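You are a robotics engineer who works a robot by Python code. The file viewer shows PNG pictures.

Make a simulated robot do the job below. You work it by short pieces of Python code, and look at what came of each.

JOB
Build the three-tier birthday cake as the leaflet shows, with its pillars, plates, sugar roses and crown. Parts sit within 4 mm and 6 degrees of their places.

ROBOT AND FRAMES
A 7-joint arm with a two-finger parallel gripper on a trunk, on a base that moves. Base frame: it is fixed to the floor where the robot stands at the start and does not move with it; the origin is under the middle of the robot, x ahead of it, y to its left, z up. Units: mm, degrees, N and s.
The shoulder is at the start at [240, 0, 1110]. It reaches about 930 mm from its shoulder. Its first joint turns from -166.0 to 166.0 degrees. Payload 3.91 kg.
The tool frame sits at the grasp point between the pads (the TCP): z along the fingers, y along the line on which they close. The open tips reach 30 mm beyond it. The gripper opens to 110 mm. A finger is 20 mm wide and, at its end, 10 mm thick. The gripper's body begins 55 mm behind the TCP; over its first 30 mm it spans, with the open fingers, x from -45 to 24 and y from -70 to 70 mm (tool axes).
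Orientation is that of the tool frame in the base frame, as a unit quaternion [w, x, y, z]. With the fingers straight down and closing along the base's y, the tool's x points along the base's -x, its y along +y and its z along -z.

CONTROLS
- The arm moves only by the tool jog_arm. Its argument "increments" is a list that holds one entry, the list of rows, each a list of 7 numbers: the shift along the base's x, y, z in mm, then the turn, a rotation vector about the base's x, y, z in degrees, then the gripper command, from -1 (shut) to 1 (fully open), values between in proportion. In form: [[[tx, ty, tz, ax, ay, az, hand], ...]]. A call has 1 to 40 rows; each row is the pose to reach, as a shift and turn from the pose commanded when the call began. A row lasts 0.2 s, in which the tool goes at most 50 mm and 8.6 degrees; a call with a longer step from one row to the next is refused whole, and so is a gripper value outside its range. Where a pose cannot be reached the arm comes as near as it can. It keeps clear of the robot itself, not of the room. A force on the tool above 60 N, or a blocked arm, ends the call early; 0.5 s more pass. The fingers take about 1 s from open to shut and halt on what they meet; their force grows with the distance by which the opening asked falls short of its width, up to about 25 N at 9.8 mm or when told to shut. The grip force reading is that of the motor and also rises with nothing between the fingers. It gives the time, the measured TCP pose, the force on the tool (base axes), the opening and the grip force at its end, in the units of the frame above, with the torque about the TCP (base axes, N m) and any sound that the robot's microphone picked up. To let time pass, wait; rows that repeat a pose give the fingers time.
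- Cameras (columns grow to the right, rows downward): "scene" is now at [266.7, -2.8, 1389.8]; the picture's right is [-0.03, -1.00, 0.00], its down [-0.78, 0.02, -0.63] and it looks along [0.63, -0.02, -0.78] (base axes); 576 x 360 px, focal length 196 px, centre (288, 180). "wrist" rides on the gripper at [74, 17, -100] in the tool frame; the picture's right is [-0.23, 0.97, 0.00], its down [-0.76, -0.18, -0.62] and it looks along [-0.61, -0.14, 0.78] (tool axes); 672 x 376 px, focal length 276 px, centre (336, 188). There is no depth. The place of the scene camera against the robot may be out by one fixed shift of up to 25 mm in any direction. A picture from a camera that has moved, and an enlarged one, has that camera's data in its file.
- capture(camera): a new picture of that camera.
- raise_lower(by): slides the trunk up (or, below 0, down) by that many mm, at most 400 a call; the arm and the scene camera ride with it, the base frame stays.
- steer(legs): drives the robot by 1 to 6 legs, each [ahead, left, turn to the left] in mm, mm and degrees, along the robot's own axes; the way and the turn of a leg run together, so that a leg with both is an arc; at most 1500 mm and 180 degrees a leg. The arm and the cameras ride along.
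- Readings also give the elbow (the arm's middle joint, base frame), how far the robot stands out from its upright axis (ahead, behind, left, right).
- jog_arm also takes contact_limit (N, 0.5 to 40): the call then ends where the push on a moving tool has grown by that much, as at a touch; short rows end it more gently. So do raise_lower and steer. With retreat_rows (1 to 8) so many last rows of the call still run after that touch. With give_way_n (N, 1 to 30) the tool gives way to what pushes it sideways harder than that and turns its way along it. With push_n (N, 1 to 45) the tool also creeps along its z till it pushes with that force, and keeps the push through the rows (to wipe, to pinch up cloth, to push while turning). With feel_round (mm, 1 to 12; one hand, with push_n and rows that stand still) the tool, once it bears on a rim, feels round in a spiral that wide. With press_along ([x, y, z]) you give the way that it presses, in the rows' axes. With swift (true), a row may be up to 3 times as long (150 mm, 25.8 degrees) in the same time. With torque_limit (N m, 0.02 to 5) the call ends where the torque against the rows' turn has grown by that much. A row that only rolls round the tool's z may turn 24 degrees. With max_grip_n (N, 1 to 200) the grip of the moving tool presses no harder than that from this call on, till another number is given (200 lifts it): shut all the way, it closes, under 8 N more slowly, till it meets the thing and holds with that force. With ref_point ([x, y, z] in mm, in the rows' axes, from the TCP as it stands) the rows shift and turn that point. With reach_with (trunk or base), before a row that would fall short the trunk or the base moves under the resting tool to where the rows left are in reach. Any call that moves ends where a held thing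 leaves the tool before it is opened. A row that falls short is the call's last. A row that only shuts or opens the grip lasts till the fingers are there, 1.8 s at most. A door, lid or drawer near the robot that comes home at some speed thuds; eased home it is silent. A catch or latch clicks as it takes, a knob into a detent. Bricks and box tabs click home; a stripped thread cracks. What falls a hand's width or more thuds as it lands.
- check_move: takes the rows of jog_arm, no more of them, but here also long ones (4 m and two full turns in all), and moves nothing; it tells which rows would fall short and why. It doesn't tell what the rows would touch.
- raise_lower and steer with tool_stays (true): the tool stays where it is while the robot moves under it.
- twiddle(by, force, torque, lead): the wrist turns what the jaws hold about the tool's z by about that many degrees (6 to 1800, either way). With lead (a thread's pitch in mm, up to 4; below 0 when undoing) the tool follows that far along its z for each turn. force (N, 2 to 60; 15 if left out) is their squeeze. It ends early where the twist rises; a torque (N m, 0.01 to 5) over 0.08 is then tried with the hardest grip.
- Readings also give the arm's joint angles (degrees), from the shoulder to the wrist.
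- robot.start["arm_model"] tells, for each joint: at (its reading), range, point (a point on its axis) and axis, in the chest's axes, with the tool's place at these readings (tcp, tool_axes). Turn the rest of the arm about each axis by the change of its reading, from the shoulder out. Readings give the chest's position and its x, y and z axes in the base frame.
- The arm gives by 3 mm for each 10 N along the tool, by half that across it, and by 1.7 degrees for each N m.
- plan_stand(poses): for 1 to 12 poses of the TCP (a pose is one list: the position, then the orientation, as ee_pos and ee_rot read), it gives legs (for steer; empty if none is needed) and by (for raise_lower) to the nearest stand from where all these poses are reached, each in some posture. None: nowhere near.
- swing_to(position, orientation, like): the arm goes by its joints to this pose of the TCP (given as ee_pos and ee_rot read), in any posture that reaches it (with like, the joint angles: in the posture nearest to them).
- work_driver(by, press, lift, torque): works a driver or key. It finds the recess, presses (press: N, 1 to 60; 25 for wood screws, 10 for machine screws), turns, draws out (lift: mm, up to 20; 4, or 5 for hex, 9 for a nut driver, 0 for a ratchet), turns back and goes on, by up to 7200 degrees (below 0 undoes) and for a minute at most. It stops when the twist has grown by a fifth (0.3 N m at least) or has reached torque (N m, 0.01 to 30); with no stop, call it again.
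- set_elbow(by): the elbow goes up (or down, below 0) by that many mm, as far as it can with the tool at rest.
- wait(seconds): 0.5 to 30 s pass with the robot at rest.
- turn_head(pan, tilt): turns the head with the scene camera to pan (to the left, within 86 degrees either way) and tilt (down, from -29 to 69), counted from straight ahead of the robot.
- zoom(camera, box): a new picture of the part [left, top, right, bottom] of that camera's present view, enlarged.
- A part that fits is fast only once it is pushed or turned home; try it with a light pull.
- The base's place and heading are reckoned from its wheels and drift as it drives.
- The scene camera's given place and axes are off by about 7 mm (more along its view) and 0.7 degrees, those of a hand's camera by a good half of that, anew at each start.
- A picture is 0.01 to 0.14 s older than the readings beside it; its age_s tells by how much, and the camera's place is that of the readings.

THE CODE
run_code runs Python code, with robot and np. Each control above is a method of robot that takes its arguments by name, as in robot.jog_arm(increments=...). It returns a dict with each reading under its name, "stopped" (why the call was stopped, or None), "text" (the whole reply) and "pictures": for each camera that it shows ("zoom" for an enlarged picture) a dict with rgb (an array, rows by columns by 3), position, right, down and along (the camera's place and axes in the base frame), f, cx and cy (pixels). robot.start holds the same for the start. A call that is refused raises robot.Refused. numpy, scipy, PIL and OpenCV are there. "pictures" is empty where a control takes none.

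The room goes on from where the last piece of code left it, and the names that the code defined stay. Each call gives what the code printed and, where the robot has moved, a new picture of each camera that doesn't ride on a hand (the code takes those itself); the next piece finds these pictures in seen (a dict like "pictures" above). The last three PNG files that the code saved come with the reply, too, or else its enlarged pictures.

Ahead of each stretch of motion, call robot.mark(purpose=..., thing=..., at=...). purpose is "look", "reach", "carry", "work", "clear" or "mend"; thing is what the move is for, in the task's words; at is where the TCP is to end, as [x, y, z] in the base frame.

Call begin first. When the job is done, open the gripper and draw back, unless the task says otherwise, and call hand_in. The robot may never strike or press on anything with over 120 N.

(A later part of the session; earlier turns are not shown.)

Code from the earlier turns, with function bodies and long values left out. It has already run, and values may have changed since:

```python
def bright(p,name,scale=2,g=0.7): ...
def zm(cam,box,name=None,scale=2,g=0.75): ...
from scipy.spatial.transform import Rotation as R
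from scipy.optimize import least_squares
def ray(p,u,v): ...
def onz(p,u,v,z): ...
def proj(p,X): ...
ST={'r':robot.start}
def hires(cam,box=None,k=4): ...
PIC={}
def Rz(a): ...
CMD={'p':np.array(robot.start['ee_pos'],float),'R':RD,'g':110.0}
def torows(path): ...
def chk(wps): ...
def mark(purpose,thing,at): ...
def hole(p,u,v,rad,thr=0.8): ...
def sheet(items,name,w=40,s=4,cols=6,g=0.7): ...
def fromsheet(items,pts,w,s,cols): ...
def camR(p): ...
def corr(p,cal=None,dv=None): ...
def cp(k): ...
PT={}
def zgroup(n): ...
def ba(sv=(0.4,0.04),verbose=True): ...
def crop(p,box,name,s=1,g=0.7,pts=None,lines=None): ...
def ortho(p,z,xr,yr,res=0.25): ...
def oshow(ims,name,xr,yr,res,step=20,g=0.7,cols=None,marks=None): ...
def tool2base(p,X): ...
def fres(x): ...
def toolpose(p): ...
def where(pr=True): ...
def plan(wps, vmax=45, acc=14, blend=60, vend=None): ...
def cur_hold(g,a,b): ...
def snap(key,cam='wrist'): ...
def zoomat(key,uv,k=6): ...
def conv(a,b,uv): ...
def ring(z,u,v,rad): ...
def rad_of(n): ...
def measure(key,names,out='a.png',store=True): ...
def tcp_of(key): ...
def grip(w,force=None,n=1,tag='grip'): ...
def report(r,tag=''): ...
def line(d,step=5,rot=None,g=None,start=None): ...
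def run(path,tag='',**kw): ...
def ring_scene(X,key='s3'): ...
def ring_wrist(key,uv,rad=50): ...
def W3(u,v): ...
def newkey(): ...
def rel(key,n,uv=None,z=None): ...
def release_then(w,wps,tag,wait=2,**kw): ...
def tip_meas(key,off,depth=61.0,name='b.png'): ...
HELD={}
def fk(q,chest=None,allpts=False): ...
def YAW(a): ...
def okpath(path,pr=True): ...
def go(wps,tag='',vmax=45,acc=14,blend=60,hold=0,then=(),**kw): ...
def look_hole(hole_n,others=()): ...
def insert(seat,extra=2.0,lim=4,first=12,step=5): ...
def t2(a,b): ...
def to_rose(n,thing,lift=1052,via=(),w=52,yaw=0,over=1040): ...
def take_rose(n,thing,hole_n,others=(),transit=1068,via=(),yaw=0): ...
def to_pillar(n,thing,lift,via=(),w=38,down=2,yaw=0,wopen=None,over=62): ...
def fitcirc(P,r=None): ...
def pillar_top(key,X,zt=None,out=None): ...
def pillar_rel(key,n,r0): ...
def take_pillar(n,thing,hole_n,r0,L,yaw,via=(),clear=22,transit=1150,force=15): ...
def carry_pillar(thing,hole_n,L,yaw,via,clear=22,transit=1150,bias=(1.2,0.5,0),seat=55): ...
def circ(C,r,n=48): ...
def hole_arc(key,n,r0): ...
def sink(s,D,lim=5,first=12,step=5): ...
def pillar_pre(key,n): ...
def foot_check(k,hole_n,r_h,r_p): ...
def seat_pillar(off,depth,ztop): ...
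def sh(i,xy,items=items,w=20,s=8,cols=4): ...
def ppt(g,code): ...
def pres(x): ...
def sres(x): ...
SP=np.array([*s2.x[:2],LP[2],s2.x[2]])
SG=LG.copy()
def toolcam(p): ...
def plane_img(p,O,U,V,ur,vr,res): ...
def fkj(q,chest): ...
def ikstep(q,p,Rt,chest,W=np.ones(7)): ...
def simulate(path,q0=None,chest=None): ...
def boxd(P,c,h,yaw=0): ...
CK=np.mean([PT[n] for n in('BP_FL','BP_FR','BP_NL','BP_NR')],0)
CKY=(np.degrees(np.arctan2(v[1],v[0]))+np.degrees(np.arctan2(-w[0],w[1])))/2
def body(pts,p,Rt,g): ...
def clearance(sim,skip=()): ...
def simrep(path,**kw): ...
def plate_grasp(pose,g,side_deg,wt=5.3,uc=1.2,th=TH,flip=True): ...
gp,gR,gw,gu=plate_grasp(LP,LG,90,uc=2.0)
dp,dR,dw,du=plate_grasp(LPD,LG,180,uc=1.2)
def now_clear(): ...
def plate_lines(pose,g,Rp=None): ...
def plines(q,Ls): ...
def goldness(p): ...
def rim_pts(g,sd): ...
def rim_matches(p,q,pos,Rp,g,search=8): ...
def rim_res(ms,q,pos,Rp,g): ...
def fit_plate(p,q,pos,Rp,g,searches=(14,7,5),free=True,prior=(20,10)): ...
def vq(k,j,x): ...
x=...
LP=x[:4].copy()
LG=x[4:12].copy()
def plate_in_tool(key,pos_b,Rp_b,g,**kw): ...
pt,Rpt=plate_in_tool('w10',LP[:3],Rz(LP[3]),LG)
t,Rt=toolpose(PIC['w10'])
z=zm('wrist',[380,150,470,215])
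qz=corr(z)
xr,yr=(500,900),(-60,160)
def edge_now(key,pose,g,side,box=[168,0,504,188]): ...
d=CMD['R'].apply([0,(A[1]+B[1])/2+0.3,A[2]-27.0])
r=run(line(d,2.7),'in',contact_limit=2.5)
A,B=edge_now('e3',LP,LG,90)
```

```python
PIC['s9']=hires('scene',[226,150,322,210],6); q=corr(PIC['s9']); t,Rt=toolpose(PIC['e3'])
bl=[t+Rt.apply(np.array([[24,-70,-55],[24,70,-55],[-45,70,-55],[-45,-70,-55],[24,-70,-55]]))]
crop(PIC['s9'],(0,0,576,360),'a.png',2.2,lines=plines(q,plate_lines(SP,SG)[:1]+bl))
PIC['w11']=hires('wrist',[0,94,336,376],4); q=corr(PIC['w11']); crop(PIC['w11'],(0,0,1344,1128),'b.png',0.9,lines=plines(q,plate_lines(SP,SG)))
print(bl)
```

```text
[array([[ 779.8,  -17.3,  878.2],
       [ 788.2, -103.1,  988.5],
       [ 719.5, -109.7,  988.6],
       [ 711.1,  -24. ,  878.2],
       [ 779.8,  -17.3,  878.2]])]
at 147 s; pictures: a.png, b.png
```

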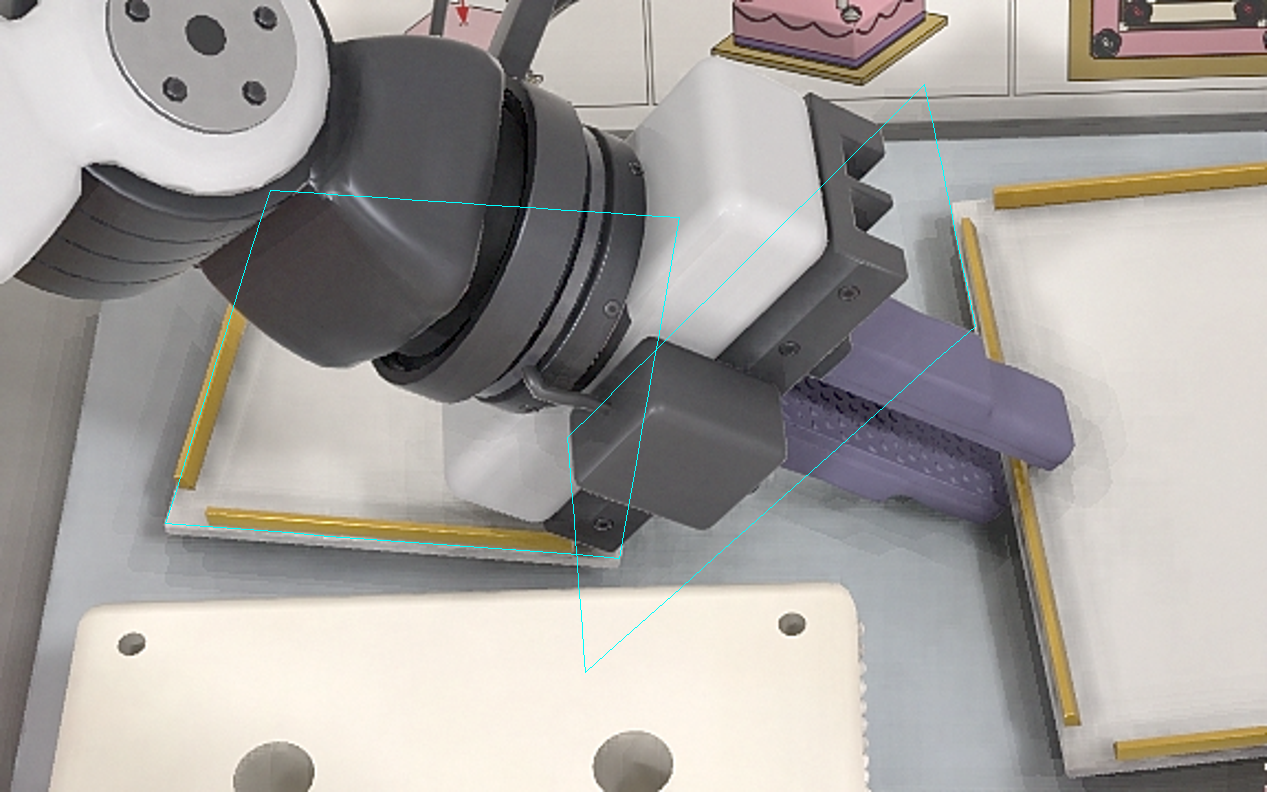

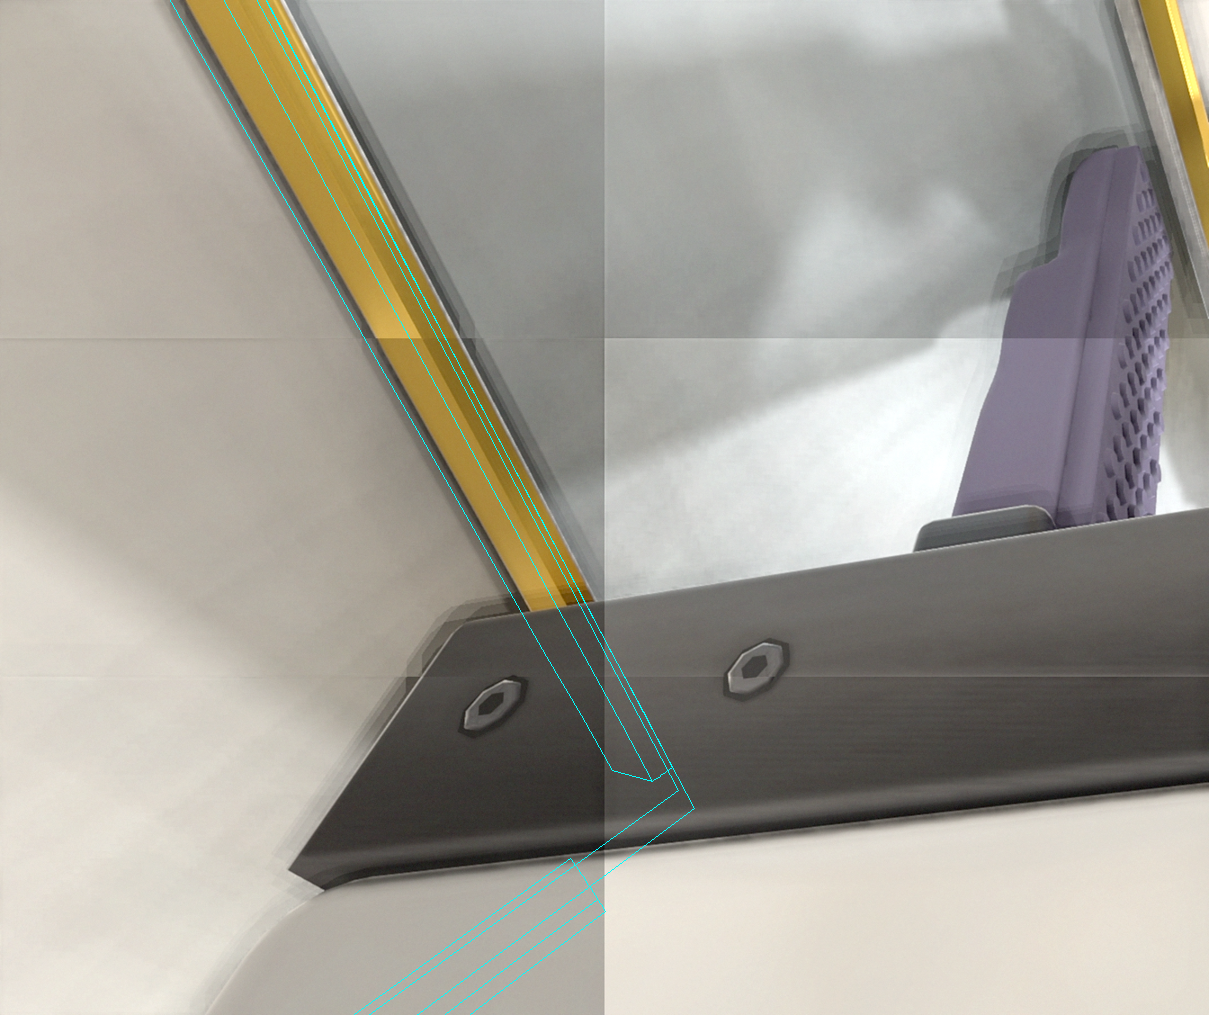

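```python
tq=toolcam(PIC['w11'])
for uv in((460,622),(290,870)):
    o,d=ray(tq,uv[0]/0.9,uv[1]/0.9); print(o+d*(24-o[0])/d[0],o+d*(20-o[0])/d[0])
# new pose: turn about the edge, A to tool z=27.5, section centred
Rc=CMD['R']; Aw=CMD['p']+Rc.apply(A); Bw=CMD['p']+Rc.apply(B); ax=Rz(LP[3]).apply([1,0,0])
Rn=R.from_rotvec(np.radians(3.0)*ax)*Rc; print(Rn.apply([0,0,1]))
a=Rn.inv().apply(Aw); b=Rn.inv().apply(Bw); pn=Rn.apply([a[0],(a[1]+b[1])/2+0.3,a[2]-27.3])
r=go([(pn,Rn)],'in',vmax=8,acc=4,contact_limit=2.5); A,B=edge_now('e3',LP,LG,90); zm('wrist',[290,110,380,180],'a.png',g=0.6)
```

```text
[ 24.  -53.  -55.6] [ 20.  -58.7 -51.9]
[ 24.  -52.5 -74.1] [ 20.  -58.3 -71.9]
[ 0.1 -0.8 -0.7]
in t=148.5 pos=[764.6, -106.6, 900.3] err=[ 0.1 -0.3  0.9] rerr=[0.12, 0.0, 0.28] F=[0.8, 0.1, 3.8] T=[-0.03, 0.0, 0.01] op=13.6 ff=0.0 stop=stopped in row 3: the force on the tool changed by as much as was asked; th
    q [-73.1, 98.1, 106.8, 120.1, 41.3, 39.0, -20.5]
fit n 161 {'F': 0, 'N': 50, 'L': 47, 'R': 64} med 0.34 sd [0.37, 0.03, 0.35, 0.07, 0.11, 0.03]
A [-0.38, -4.96, 28.75] B [-0.37, 3.65, 25.7] base [ 774.5 -211.1  882.4] [0.1 0.1 5.3]
at 149 s; pictures: scene, a.png
```

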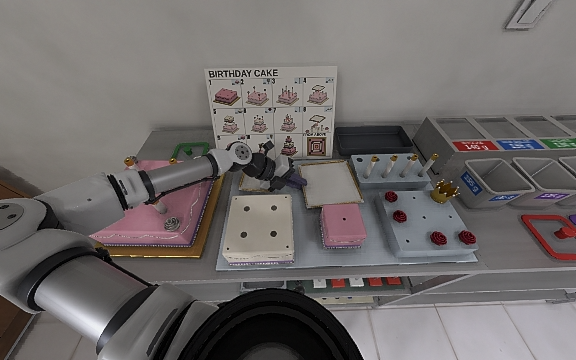

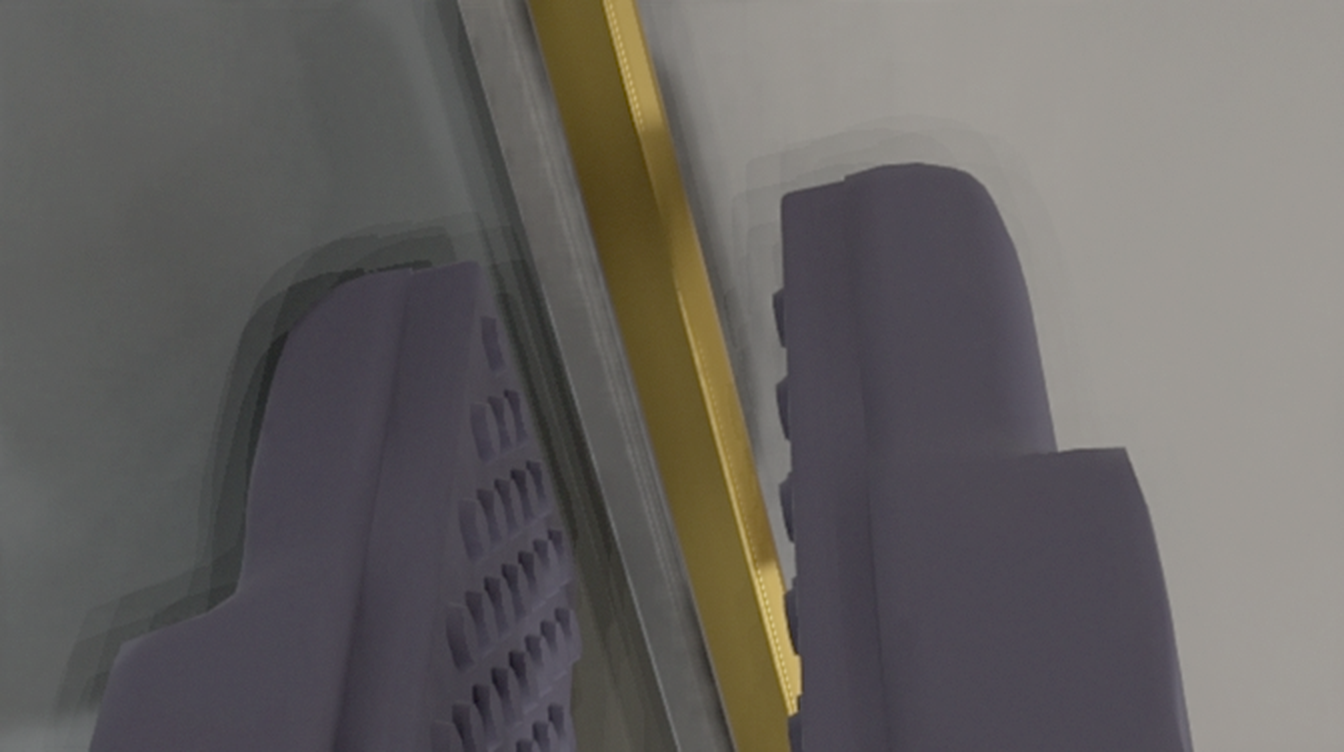

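```python
print('tilt',np.degrees(np.arccos(-CMD['R'].apply([0,0,1])[2])))
inw=Rz(LP[3]).apply([0,-1,0]); d=inw*2.1+[0,0,0.8]
r=run(line(d,1.2)+[(CMD['p']+d,CMD['R'],CMD['g'])]*2,'slide'); A,B=edge_now('e3',LP,LG,90)
```

```text
tilt 50.98989476973725
slide t=149.4 pos=[765.5, -106.5, 900.0] err=[ 0.8  1.9 -0.2] rerr=[0.62, 0.28, 0.29] F=[-0.5, 0.1, 0.0] T=[0.06, 0.0, -0.03] op=14.2 ff=0.0 stop=None
    mean force: [-0.15, 0.42, 0.72]
fit n 165 {'F': 0, 'N': 50, 'L': 51, 'R': 64} med 0.31 sd [0.35, 0.03, 0.33, 0.06, 0.11, 0.03]
A [-0.21, -6.02, 27.77] B [-0.27, 2.57, 24.63] base [ 775.1 -211.2  882.9] [ 0.1 -0.   5.4]
at 149 s; pictures: scene, 393_zoom.png, 394_zoom.png, 395_zoom.png
```

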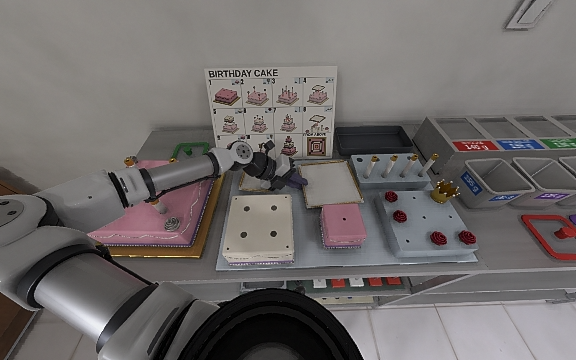

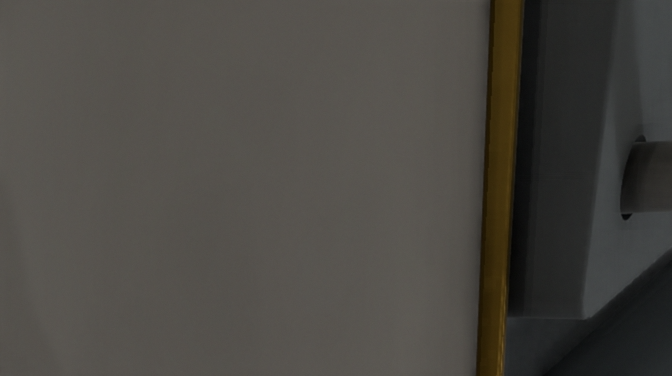

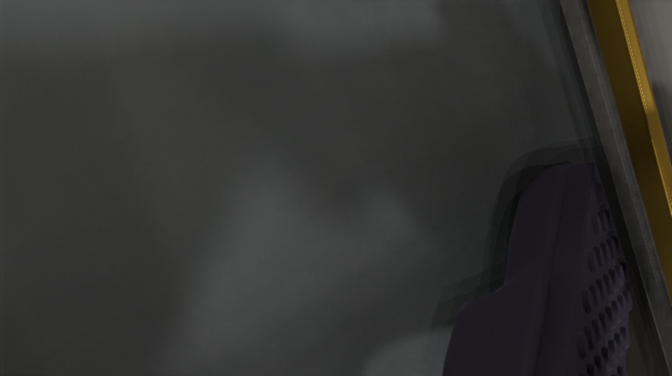

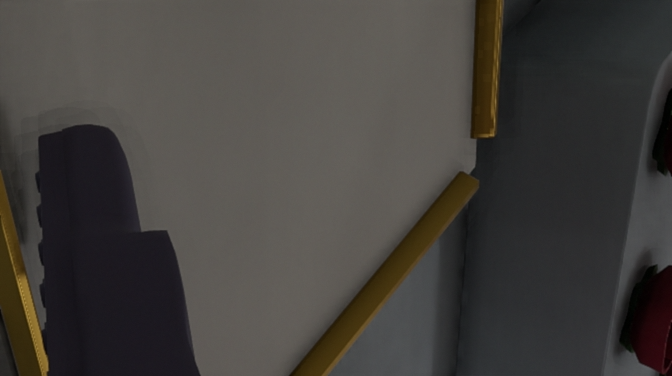

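```python
r=grip(0,25,n=2); A,B=edge_now('e3',LP,LG,90); zm('wrist',[290,110,380,180],'a.png',g=0.6)
```

```text
grip t=150.4 pos=[765.5, -106.6, 899.8] err=[ 0.8  1.8 -0.4] rerr=[0.71, 0.44, 0.34] F=[-0.4, -0.2, -0.1] T=[0.0, -0.06, -0.04] op=8.1 ff=24.9 stop=None
    mean force: [0.14, 0.05, 0.31]
fit n 118 {'F': 0, 'N': 50, 'L': 2, 'R': 66} med 0.27 sd [1.48, 0.12, 1.23, 0.22, 0.38, 0.13]
A [-9.6, -6.35, 32.64] B [-9.65, 2.18, 29.37] base [ 769.3 -215.4  880.6] [-0.8 -0.8  7.5]
at 150 s; pictures: scene, a.png
```

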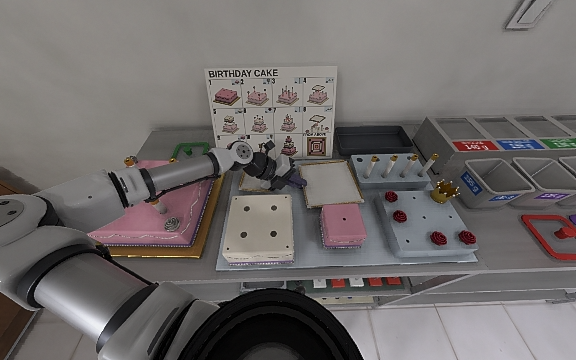

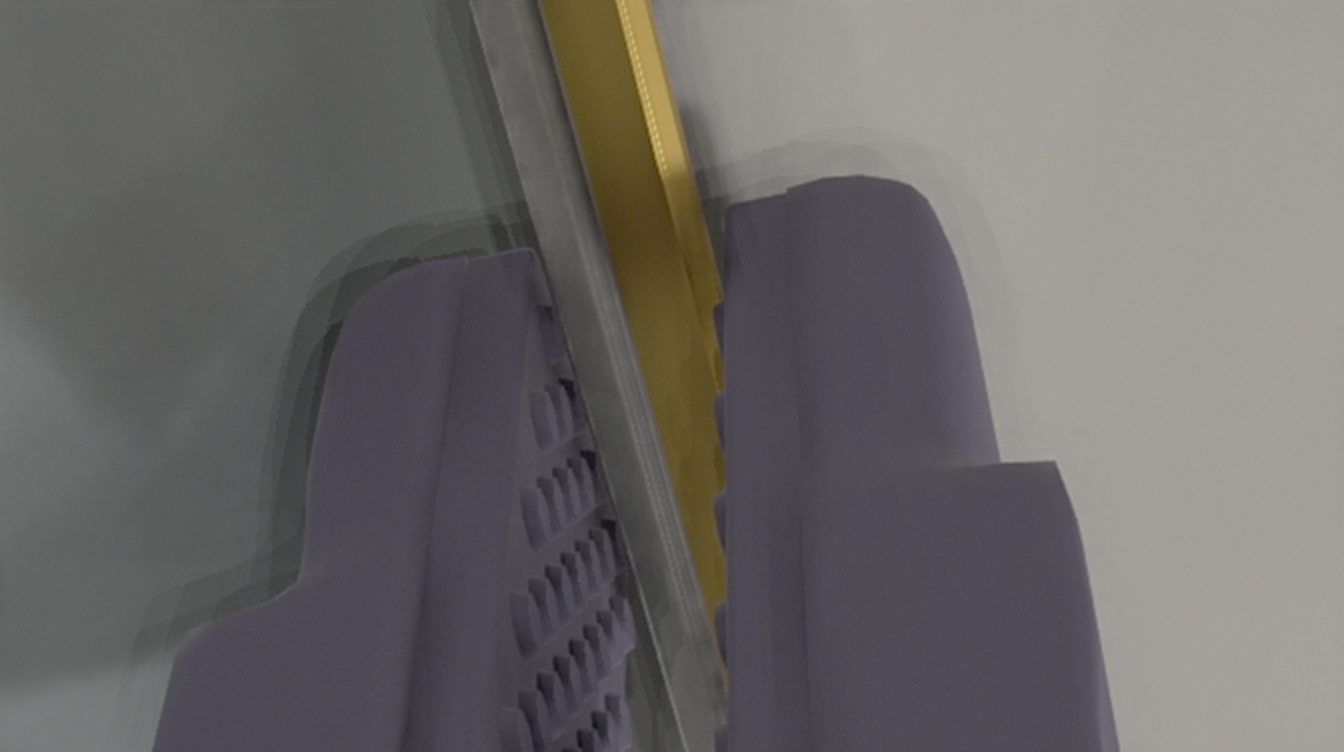

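```python
def held_plate(key,g,side,init=None,searches=(30,14,7,5),box=[168,0,504,188],show=None):
    PIC[key]=hires('wrist',box,4); pt,Rpt=init or (HELD['pt'],HELD['Rpt'])
    pt,Rpt=fit_plate(PIC[key],toolcam(PIC[key]),pt,Rpt,g,searches); S=Rz(side-90)
    A=pt+Rpt.apply(S.apply([0,g[0],-4])); B=pt+Rpt.apply(S.apply([0,g[0]-g[4],g[7]])); t,Rt=toolpose(PIC[key])
    print('A',np.round(A,2).tolist(),'B',np.round(B,2).tolist(),'base',t+Rt.apply(pt),np.round((Rt*Rpt).as_euler('xyz',degrees=True),2).tolist()); HELD['pt']=pt; HELD['Rpt']=Rpt
    if show: crop(PIC[key],(0,0,PIC[key]['rgb'].shape[1],PIC[key]['rgb'].shape[0]),show,0.9,lines=plines(toolcam(PIC[key]),plate_lines(pt,g,Rpt)))
    return A,B
t,Rt=toolpose(PIC['e3']); i0=(Rt.inv().apply(LP[:3]-t),Rt.inv()*Rz(LP[3])); Ai=i0[0]+i0[1].apply([0,87,-4]); i0=(i0[0]+np.array([-0.2,-4.2,27.8])-Ai,i0[1])
A,B=held_plate('e3',LG,90,i0)
mark('carry','large plate',dp)
r=go([(CMD['p']+[0,0,25],)],'lift',vmax=10,acc=4,hold=3); A,B=held_plate('e4',LG,90,show='a.png')
```

```text
fit n 151 {'F': 0, 'N': 50, 'L': 37, 'R': 64} med 0.3 sd [0.39, 0.04, 0.36, 0.07, 0.12, 0.03]
A [0.46, -4.32, 27.54] B [0.42, 4.28, 24.47] base [ 775.7 -212.3  883.4] [0.55, 0.08, 5.27]
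lift t=152.1 pos=[764.2, -106.8, 924.4] err=[-0.5  1.6 -0.8] rerr=[0.87, 0.45, 0.34] F=[-0.4, -0.5, -1.5] T=[0.17, -0.02, -0.03] op=8.1 ff=24.9 stop=None
    mean force: [0.08, -0.01, -1.53]
    q [-73.3, 100.8, 104.0, 120.8, 39.5, 40.4, -22.6]
fit n 145 {'F': 0, 'N': 44, 'L': 37, 'R': 64} med 0.3 sd [0.4, 0.04, 0.35, 0.07, 0.13, 0.03]
A [0.04, -4.35, 27.75] B [0.01, 4.26, 24.68] base [ 774.  -212.1  907.2] [0.72, 0.22, 5.46]
at 152 s; pictures: scene, a.png
```

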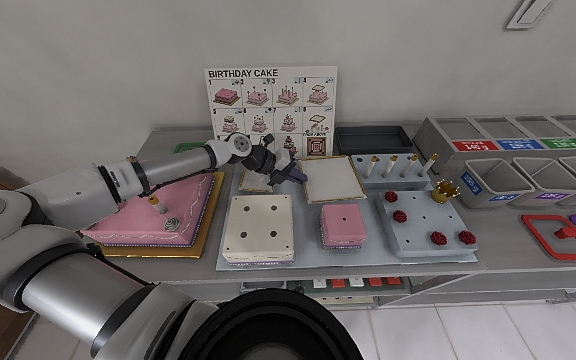

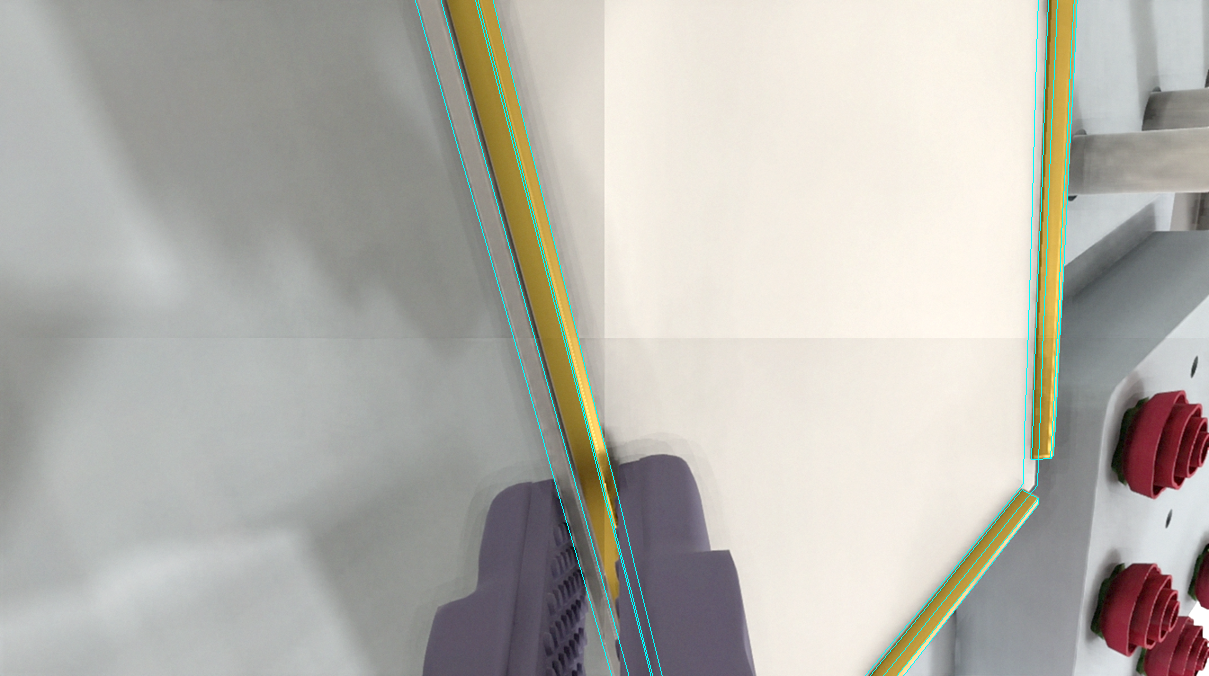

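```python
def tool_for(pos,Rp):
    Rt=Rp*HELD['Rpt'].inv(); return np.array(pos)-Rt.apply(HELD['pt']),Rt
hp,hR=tool_for([CK[0],CK[1],1045],Rz(CKY+90)); print(hp,hR.apply([0,0,1]))
p0=CMD['p'].copy(); R0=CMD['R']
wps=[(np.r_[p0[:2],1010],),(np.r_[p0[0]-25,p0[1]+25,1085],Rz(5)*R0),((640,170,1095),Rz(55)*R0),(hp+[0,-15,30],hR),(hp,hR)]
simrep(plan(wps,35,8,50))
r=go(wps,'carry',vmax=35,acc=8,blend=50,then=[(hp-[0,0,35],None)]); now_clear()
A,B=held_plate('e5',LG,90,box=[0,0,672,282],show=None); bright(PIC['e5'],'a.png',0.55)
PIC['s10']=hires('scene',[48,120,240,240],6); bright(PIC['s10'],'b.png',1)
```

```text
[ 596.4  294.8 1061.9] [ 0.8 -0.  -0.6]
rows 24 max err 0.0 q end [-143.5  117.8   87.8  127.3   32.5   30.6  -46.7] 
  min [-145.7  100.7   77.5  120.8   26.1   30.6  -48.6] max [-73.8 119.6 102.6 131.9  38.6  50.1 -22.4] elbow [ 115.   157.6 1269.6]
   [((23.7, 1), ('body', 'mid')), ((39.1, 0), ('wrist', 'mid')), ((45.3, 0), ('body', 'mat')), ((50.8, 0), ('body', 'table')), ((54.6, 0), ('cam', 'leaf1')), ((61.4, 0), ('fore', 'pillars'))]
carry t=154.0 pos=[766.0, -104.4, 927.5] err=[1.3 4.  0. ] rerr=[0.72, 0.29, 0.29] F=[-0.1, -0.4, -1.1] T=[0.14, 0.02, -0.01] op=8.2 ff=24.9 stop=stopped in row 1: the arm was blocked (forearm on something outside); the c
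    the forearm leant on something, up to 13 N | stops so far: 1
    q [-76.3, 72.5, 87.1, 120.5, 68.9, 64.3, -43.3]
elbow [467.3 265.5 994.3] [((-20.4, 0), ('fore', 'bottom')), ((8.1, 0), ('fore', 'pillars')), ((25.7, 0), ('body', 'mid')), ((32.9, 0), ('fore', 'mid')), ((37.7, 0), ('wrist', 'mid')), ((39.4, 0), ('body', 'mat'))]
fit n 171 {'F': 0, 'N': 70, 'L': 37, 'R': 64} med 0.42 sd [0.37, 0.03, 0.32, 0.06, 0.11, 0.03]
A [0.5, -4.25, 26.8] B [0.48, 4.38, 23.81] base [ 776.  -209.   910.5] [1.09, 0.07, 5.59]
at 154 s; pictures: scene, a.png, b.png
```

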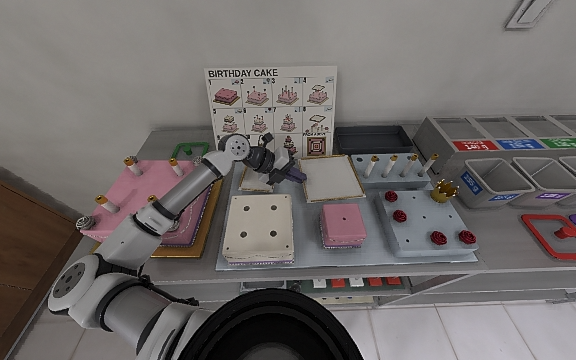

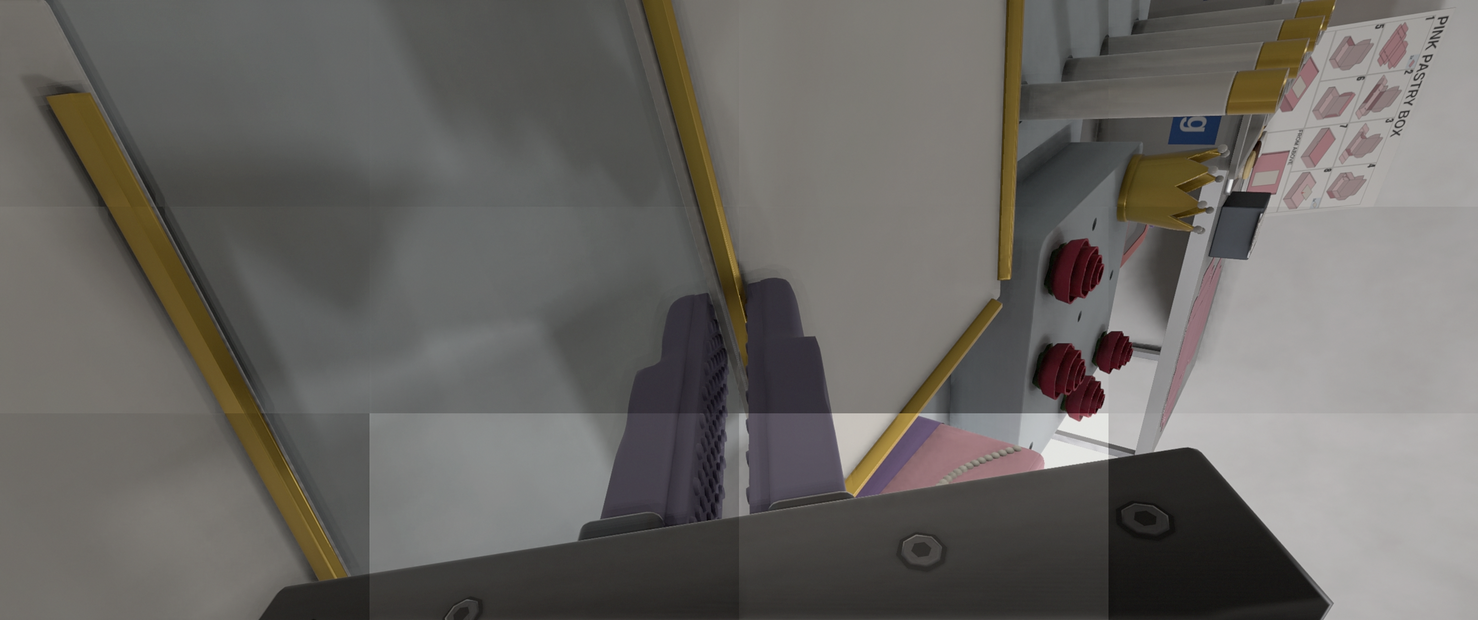

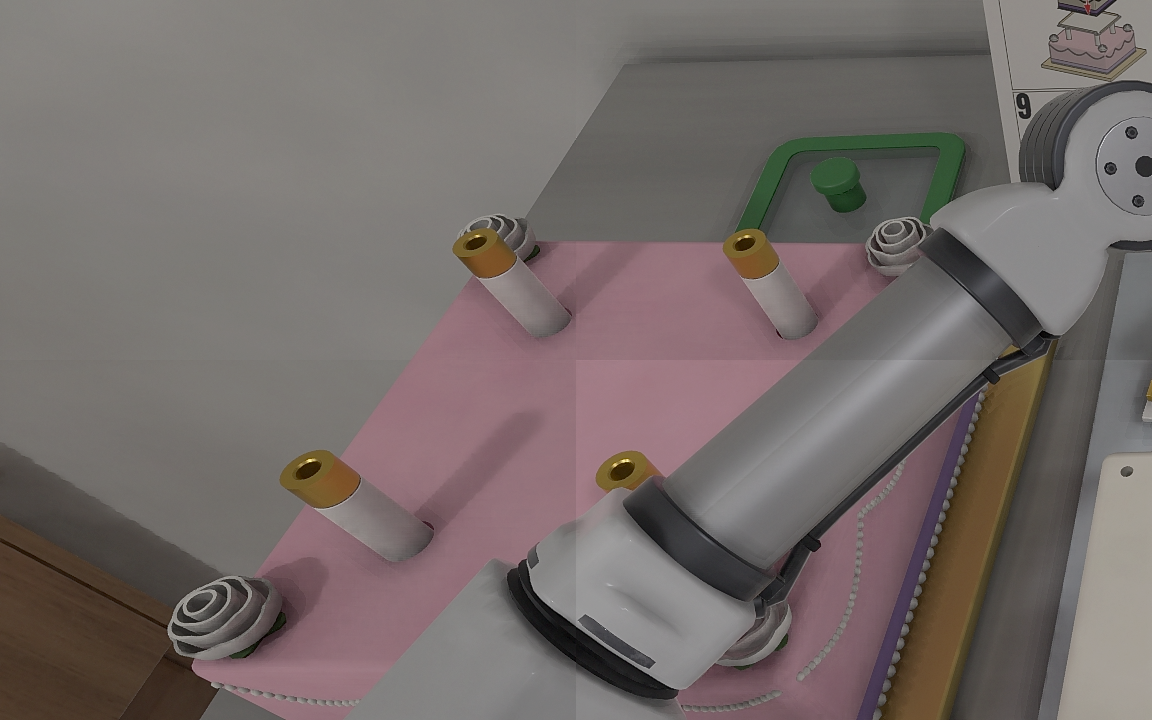

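```python
CMD['p']=np.array([765.3,-106.5,927.5])
mark('mend','large plate',[765,-106,1090])
r=robot.set_elbow(by=130); report(r,'elbow'); print(r['joint angles']); now_clear()
CMD['p']=np.array(r['ee_pos'],float)
PIC['s10']=hires('scene',[48,120,240,240],6); bright(PIC['s10'],'b.png',1)
snap('sx','scene'); q=corr(PIC['sx'])
for n in('B_NR','B_NL','B_FR'):
    PT['rx']=PT[n]+[0,0,23.7]; m=measure('sx',['rx'],None,store=False)
    if m: print(n,onz(q,*m['rx'],PT['rx'][2])-PT['rx'])
```

```text
elbow t=155.4 pos=[766.0, -104.9, 927.5] err=[0.7 1.6 0. ] rerr=[0.71, 0.44, 0.34] F=[-0.1, -0.9, -0.9] T=[0.2, -0.02, 0.03] op=8.2 ff=25.2 stop=None
    the forearm leant on something, up to 7 N | stops so far: 1
[-74.9, 91.4, 101.0, 120.0, 51.3, 45.7, -29.7]
elbow [ 476.7  278.5 1121.7] [((23.3, 0), ('body', 'mid')), ((35.5, 0), ('wrist', 'mid')), ((38.8, 0), ('body', 'mat')), ((40.6, 0), ('fore', 'pillars')), ((44.3, 0), ('body', 'table')), ((49.2, 0), ('fore', 'bottom'))]
B_NR [-0.2 -1.4  0. ]
none rx
B_FR [2. 0. 0.]
at 155 s; pictures: scene, b.png
```

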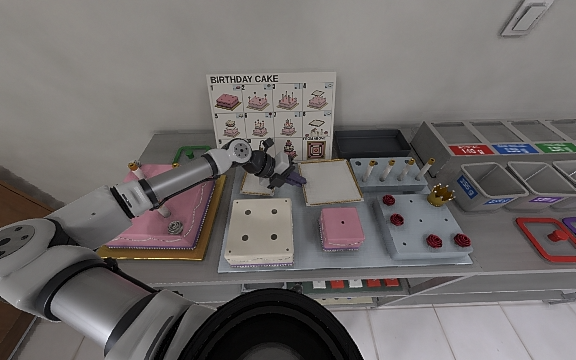

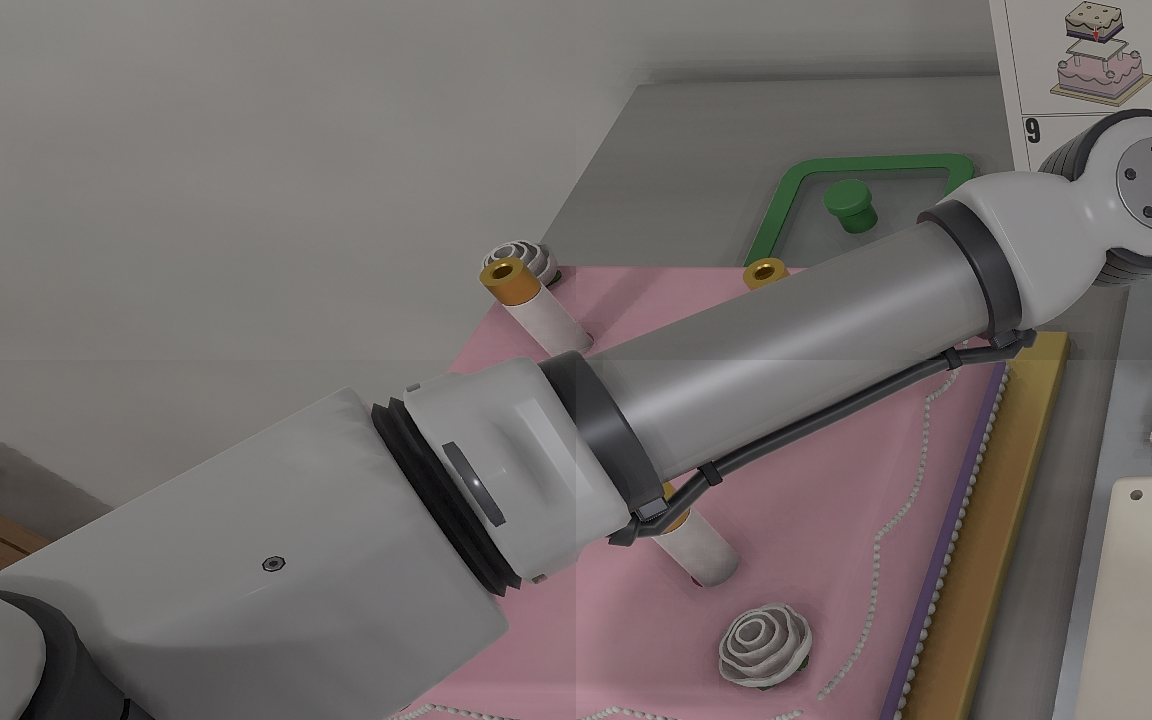

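```python
mark('carry','large plate',hp)
r=go([(np.r_[CMD['p'][:2],1085],)],'lift',vmax=35,acc=8); now_clear()
A,B=held_plate('e5',LG,90)
def drive(dx,dy):
    c0=np.array(ST['r']['chest position']); r=robot.steer(legs=[[dx,dy,0]]); c1=np.array(r['chest position']); CMD['p']=CMD['p']+np.r_[(c1-c0)[:2],0]; report(r,'steer'); print(r['robot x, y, heading'],r['chest position'],r['chest axes']); return r
if 25<A[2]<28.8:
    drive(-310,0); A,B=held_plate('e5',LG,90)
    PIC['s11']=hires('scene',[144,90,432,210],6); bright(PIC['s11'],'a.png',0.8)
```

```text
lift t=157.8 pos=[765.9, -106.0, 1084.9] err=[-0.1 -1.1 -0.1] rerr=[0.71, 0.44, 0.34] F=[-1.4, 0.2, -1.5] T=[0.14, -0.02, -0.01] op=8.2 ff=25.6 stop=None
    stops so far: 1
    q [-76.4, 101.6, 82.0, 118.9, 38.1, 55.7, -37.5]
elbow [ 466.1  273.4 1196.8] [((110.9, 0), ('body', 'mid')), ((127.8, 0), ('cam', 'leaf2')), ((143.4, 0), ('cam', 'leaf3')), ((145.2, 0), ('fore', 'pillars')), ((162.7, 0), ('body', 'leaf1')), ((165.0, 0), ('fore', 'bottom'))]
fit n 150 {'F': 0, 'N': 49, 'L': 37, 'R': 64} med 0.43 sd [0.39, 0.04, 0.34, 0.06, 0.13, 0.03]
A [-0.11, -4.38, 27.66] B [-0.13, 4.27, 24.72] base [ 775.5 -210.6 1066.5] [1.33, 0.16, 5.53]
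steer t=160.2 pos=[452.9, -105.5, 1084.8] err=[-1.6  0.5 -0.2] rerr=[0.87, 0.34, 0.39] F=[0.3, 0.2, -1.8] T=[0.16, 0.0, 0.06] op=8.2 ff=24.7 stop=None
    stops so far: 1
[-203.1, -57.8, 0.2] [-62.1, -61.2, 1123.0] [[1.0, 0.003, 0.0003], [-0.003, 1.0, 0.0], [-0.0003, 0.0, 1.0]]
fit n 151 {'F': 0, 'N': 50, 'L': 37, 'R': 64} med 0.28 sd [0.39, 0.04, 0.36, 0.06, 0.12, 0.03]
A [-0.3, -4.36, 27.53] B [-0.33, 4.29, 24.59] base [ 463.6 -209.9 1065.9] [1.79, -0.02, 5.67]
at 160 s; pictures: scene, a.png
```

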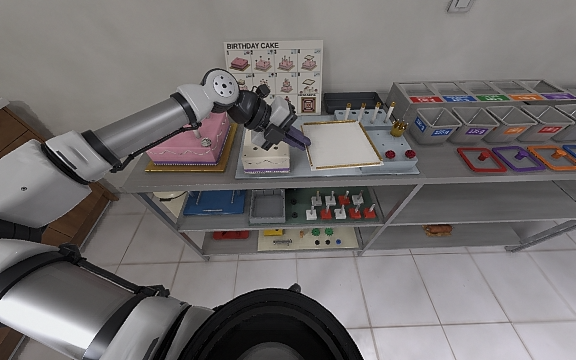

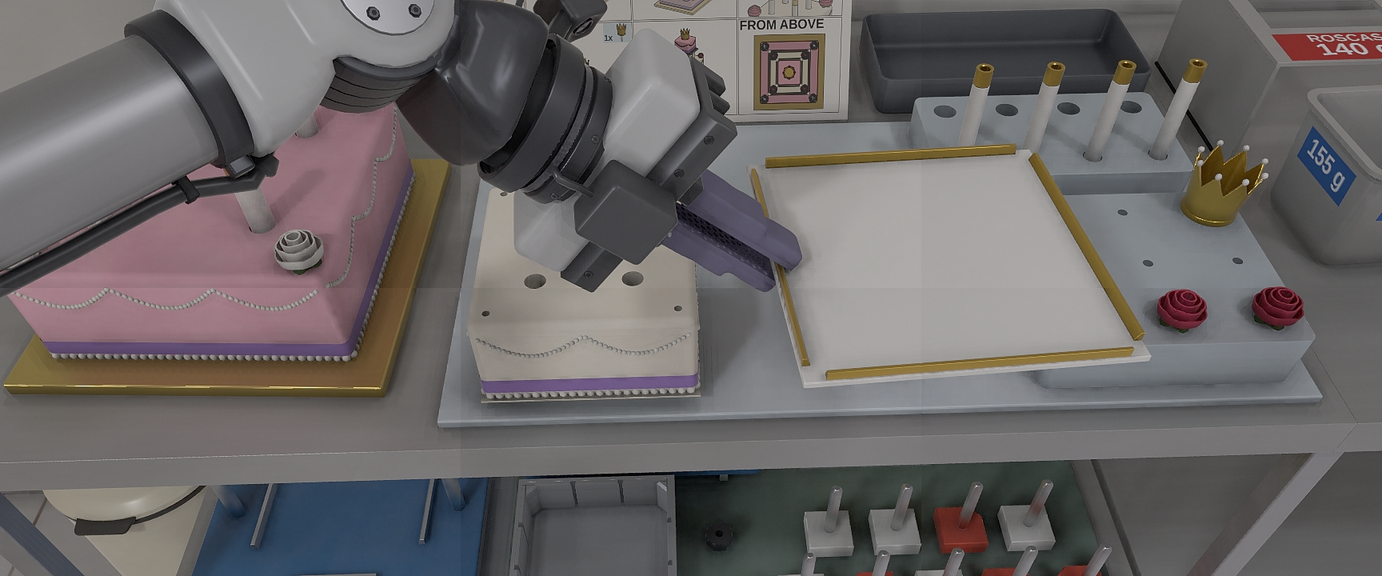

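```python
PT['rW_NR']=PT['B_NR']+[0,0,23.7]; PT['rW_NL']=PT['B_NL']+[0,0,23.7]; PT['rW_FR']=PT['B_FR']+[0,0,23.7]; PT['rW_FL']=PT['B_FL']+[0,0,23.7]; PT.pop('rx',None)
def relocate(names,apply=True,out='a.png'):
    global CK,CKY,SP,LP
    snap('sx','scene'); m=measure('sx',names,out,store=False); q=corr(PIC['sx']); c=np.array([680.,0,0]); ns=list(m)
    f=lambda x:np.concatenate([(proj(q,Rz(x[2]).apply(PT[n]-c)+c+[x[0],x[1],x[3]])-m[n])*6 for n in ns]+[[x[3]/0.5]])
    s=least_squares(f,np.zeros(4),loss='soft_l1'); x=s.x; print('shift',np.round(x,2).tolist(),{n:np.round(s.fun[2*i:2*i+2],1).tolist() for i,n in enumerate(ns)})
    if apply:
        T=lambda X:Rz(x[2]).apply(np.array(X)-c)+c+[x[0],x[1],0]
        for n in PT: PT[n]=T(PT[n])
        CK=T(CK); CKY+=x[2]; SP=np.r_[T(SP[:3]),SP[3]+x[2]]
    return x
relocate(['M_NL','M_NR','MP_NL','MP_NR','rNM','rNR','rW_NR'])
print(CK,CKY)
```

```text
shift [-3.27, 0.33, 0.1, -0.15] {'M_NL': [0.3, -0.4], 'M_NR': [0.2, -0.1], 'MP_NL': [0.2, -0.2], 'MP_NR': [0.0, -0.1], 'rNM': [0.3, -0.4], 'rNR': [-0.2, 0.7], 'rW_NR': [-1.1, 0.4]}
[698.3 290.6 955.7] -2.4159557724001397
at 160 s; pictures: a.png
```

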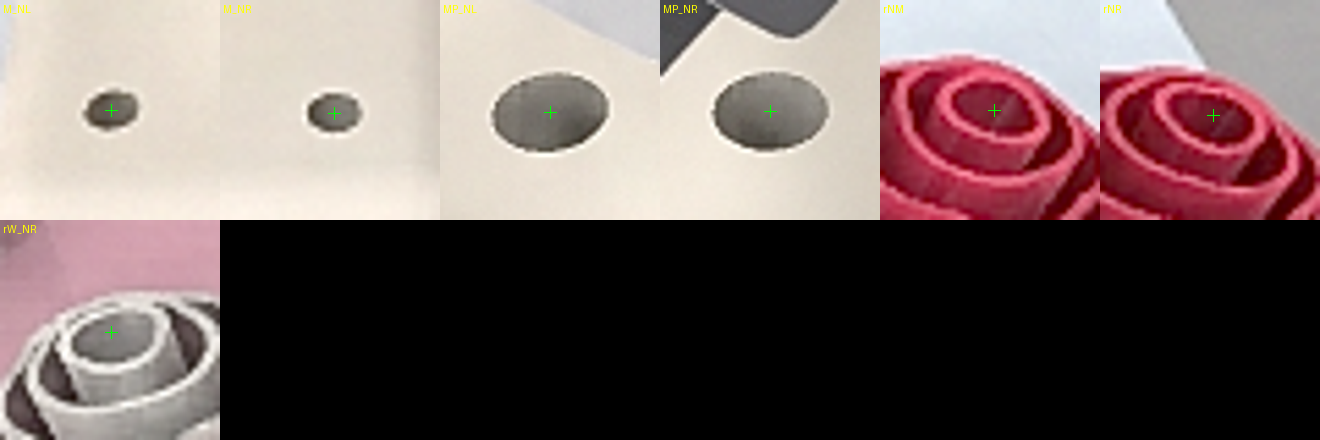

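```python
hp,hR=tool_for([CK[0],CK[1],1045],Rz(CKY+90)); R0=CMD['R']
wps=[((520,150,1095),Rz(55)*R0),(hp+[-10,-15,28],hR),(hp,hR)]
simrep(plan(wps,40,9,60))
mark('carry','large plate',hp-[0,0,30])
r=go(wps,'carry',vmax=40,acc=9,blend=60,then=[(hp-[0,0,35],None)]); now_clear()
A,B=held_plate('e5',LG,90,box=[0,0,672,282],show=None); bright(PIC['e5'],'a.png',0.55)
PIC['s10']=hires('scene',[144,90,240,150],6); bright(PIC['s10'],'b.png',2)
```

```text
rows 18 max err 0.0 q end [-87.4 118.9 108.4  94.6  49.9  20.4 -76.7] 
  min [-97.9 101.1  81.7  94.6  38.1  20.4 -78.8] max [-77.4 122.8 108.4 118.8  49.9  55.6 -37.2] elbow [  85.9  257.3 1285. ]
   [((98.9, 17), ('body', 'bottom')), ((118.2, 17), ('body', 'pillars')), ((123.0, 0), ('body', 'mid')), ((134.6, 17), ('wrist', 'bottom')), ((141.0, 17), ('wrist', 'pillars')), ((144.7, 17), ('cam', 'bottom'))]
carry t=164.3 pos=[591.2, 295.5, 1060.5] err=[-1.2  0.1 -1. ] rerr=[-0.22, 1.0, 0.3] F=[0.5, 0.5, -1.7] T=[-0.01, 0.15, -0.03] op=8.2 ff=25.4 stop=None
    stops so far: 1
    q [-89.7, 108.0, 96.8, 94.4, 72.0, 31.4, -90.2]
elbow [  74.4  283.2 1226. ] [((98.0, 0), ('body', 'bottom')), ((116.5, 0), ('body', 'pillars')), ((132.4, 0), ('wrist', 'bottom')), ((138.9, 0), ('wrist', 'pillars')), ((142.0, 0), ('cam', 'bottom')), ((147.9, 0), ('cam', 'pillars'))]
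fit n 178 {'F': 0, 'N': 76, 'L': 38, 'R': 64} med 0.49 sd [0.57, 0.05, 0.49, 0.08, 0.15, 0.05]
A [-1.59, -4.46, 28.55] B [-1.62, 4.19, 25.61] base [ 697.6  290.8 1042.1] [1.0, 0.38, 88.25]
at 164 s; pictures: scene, a.png, b.png
```

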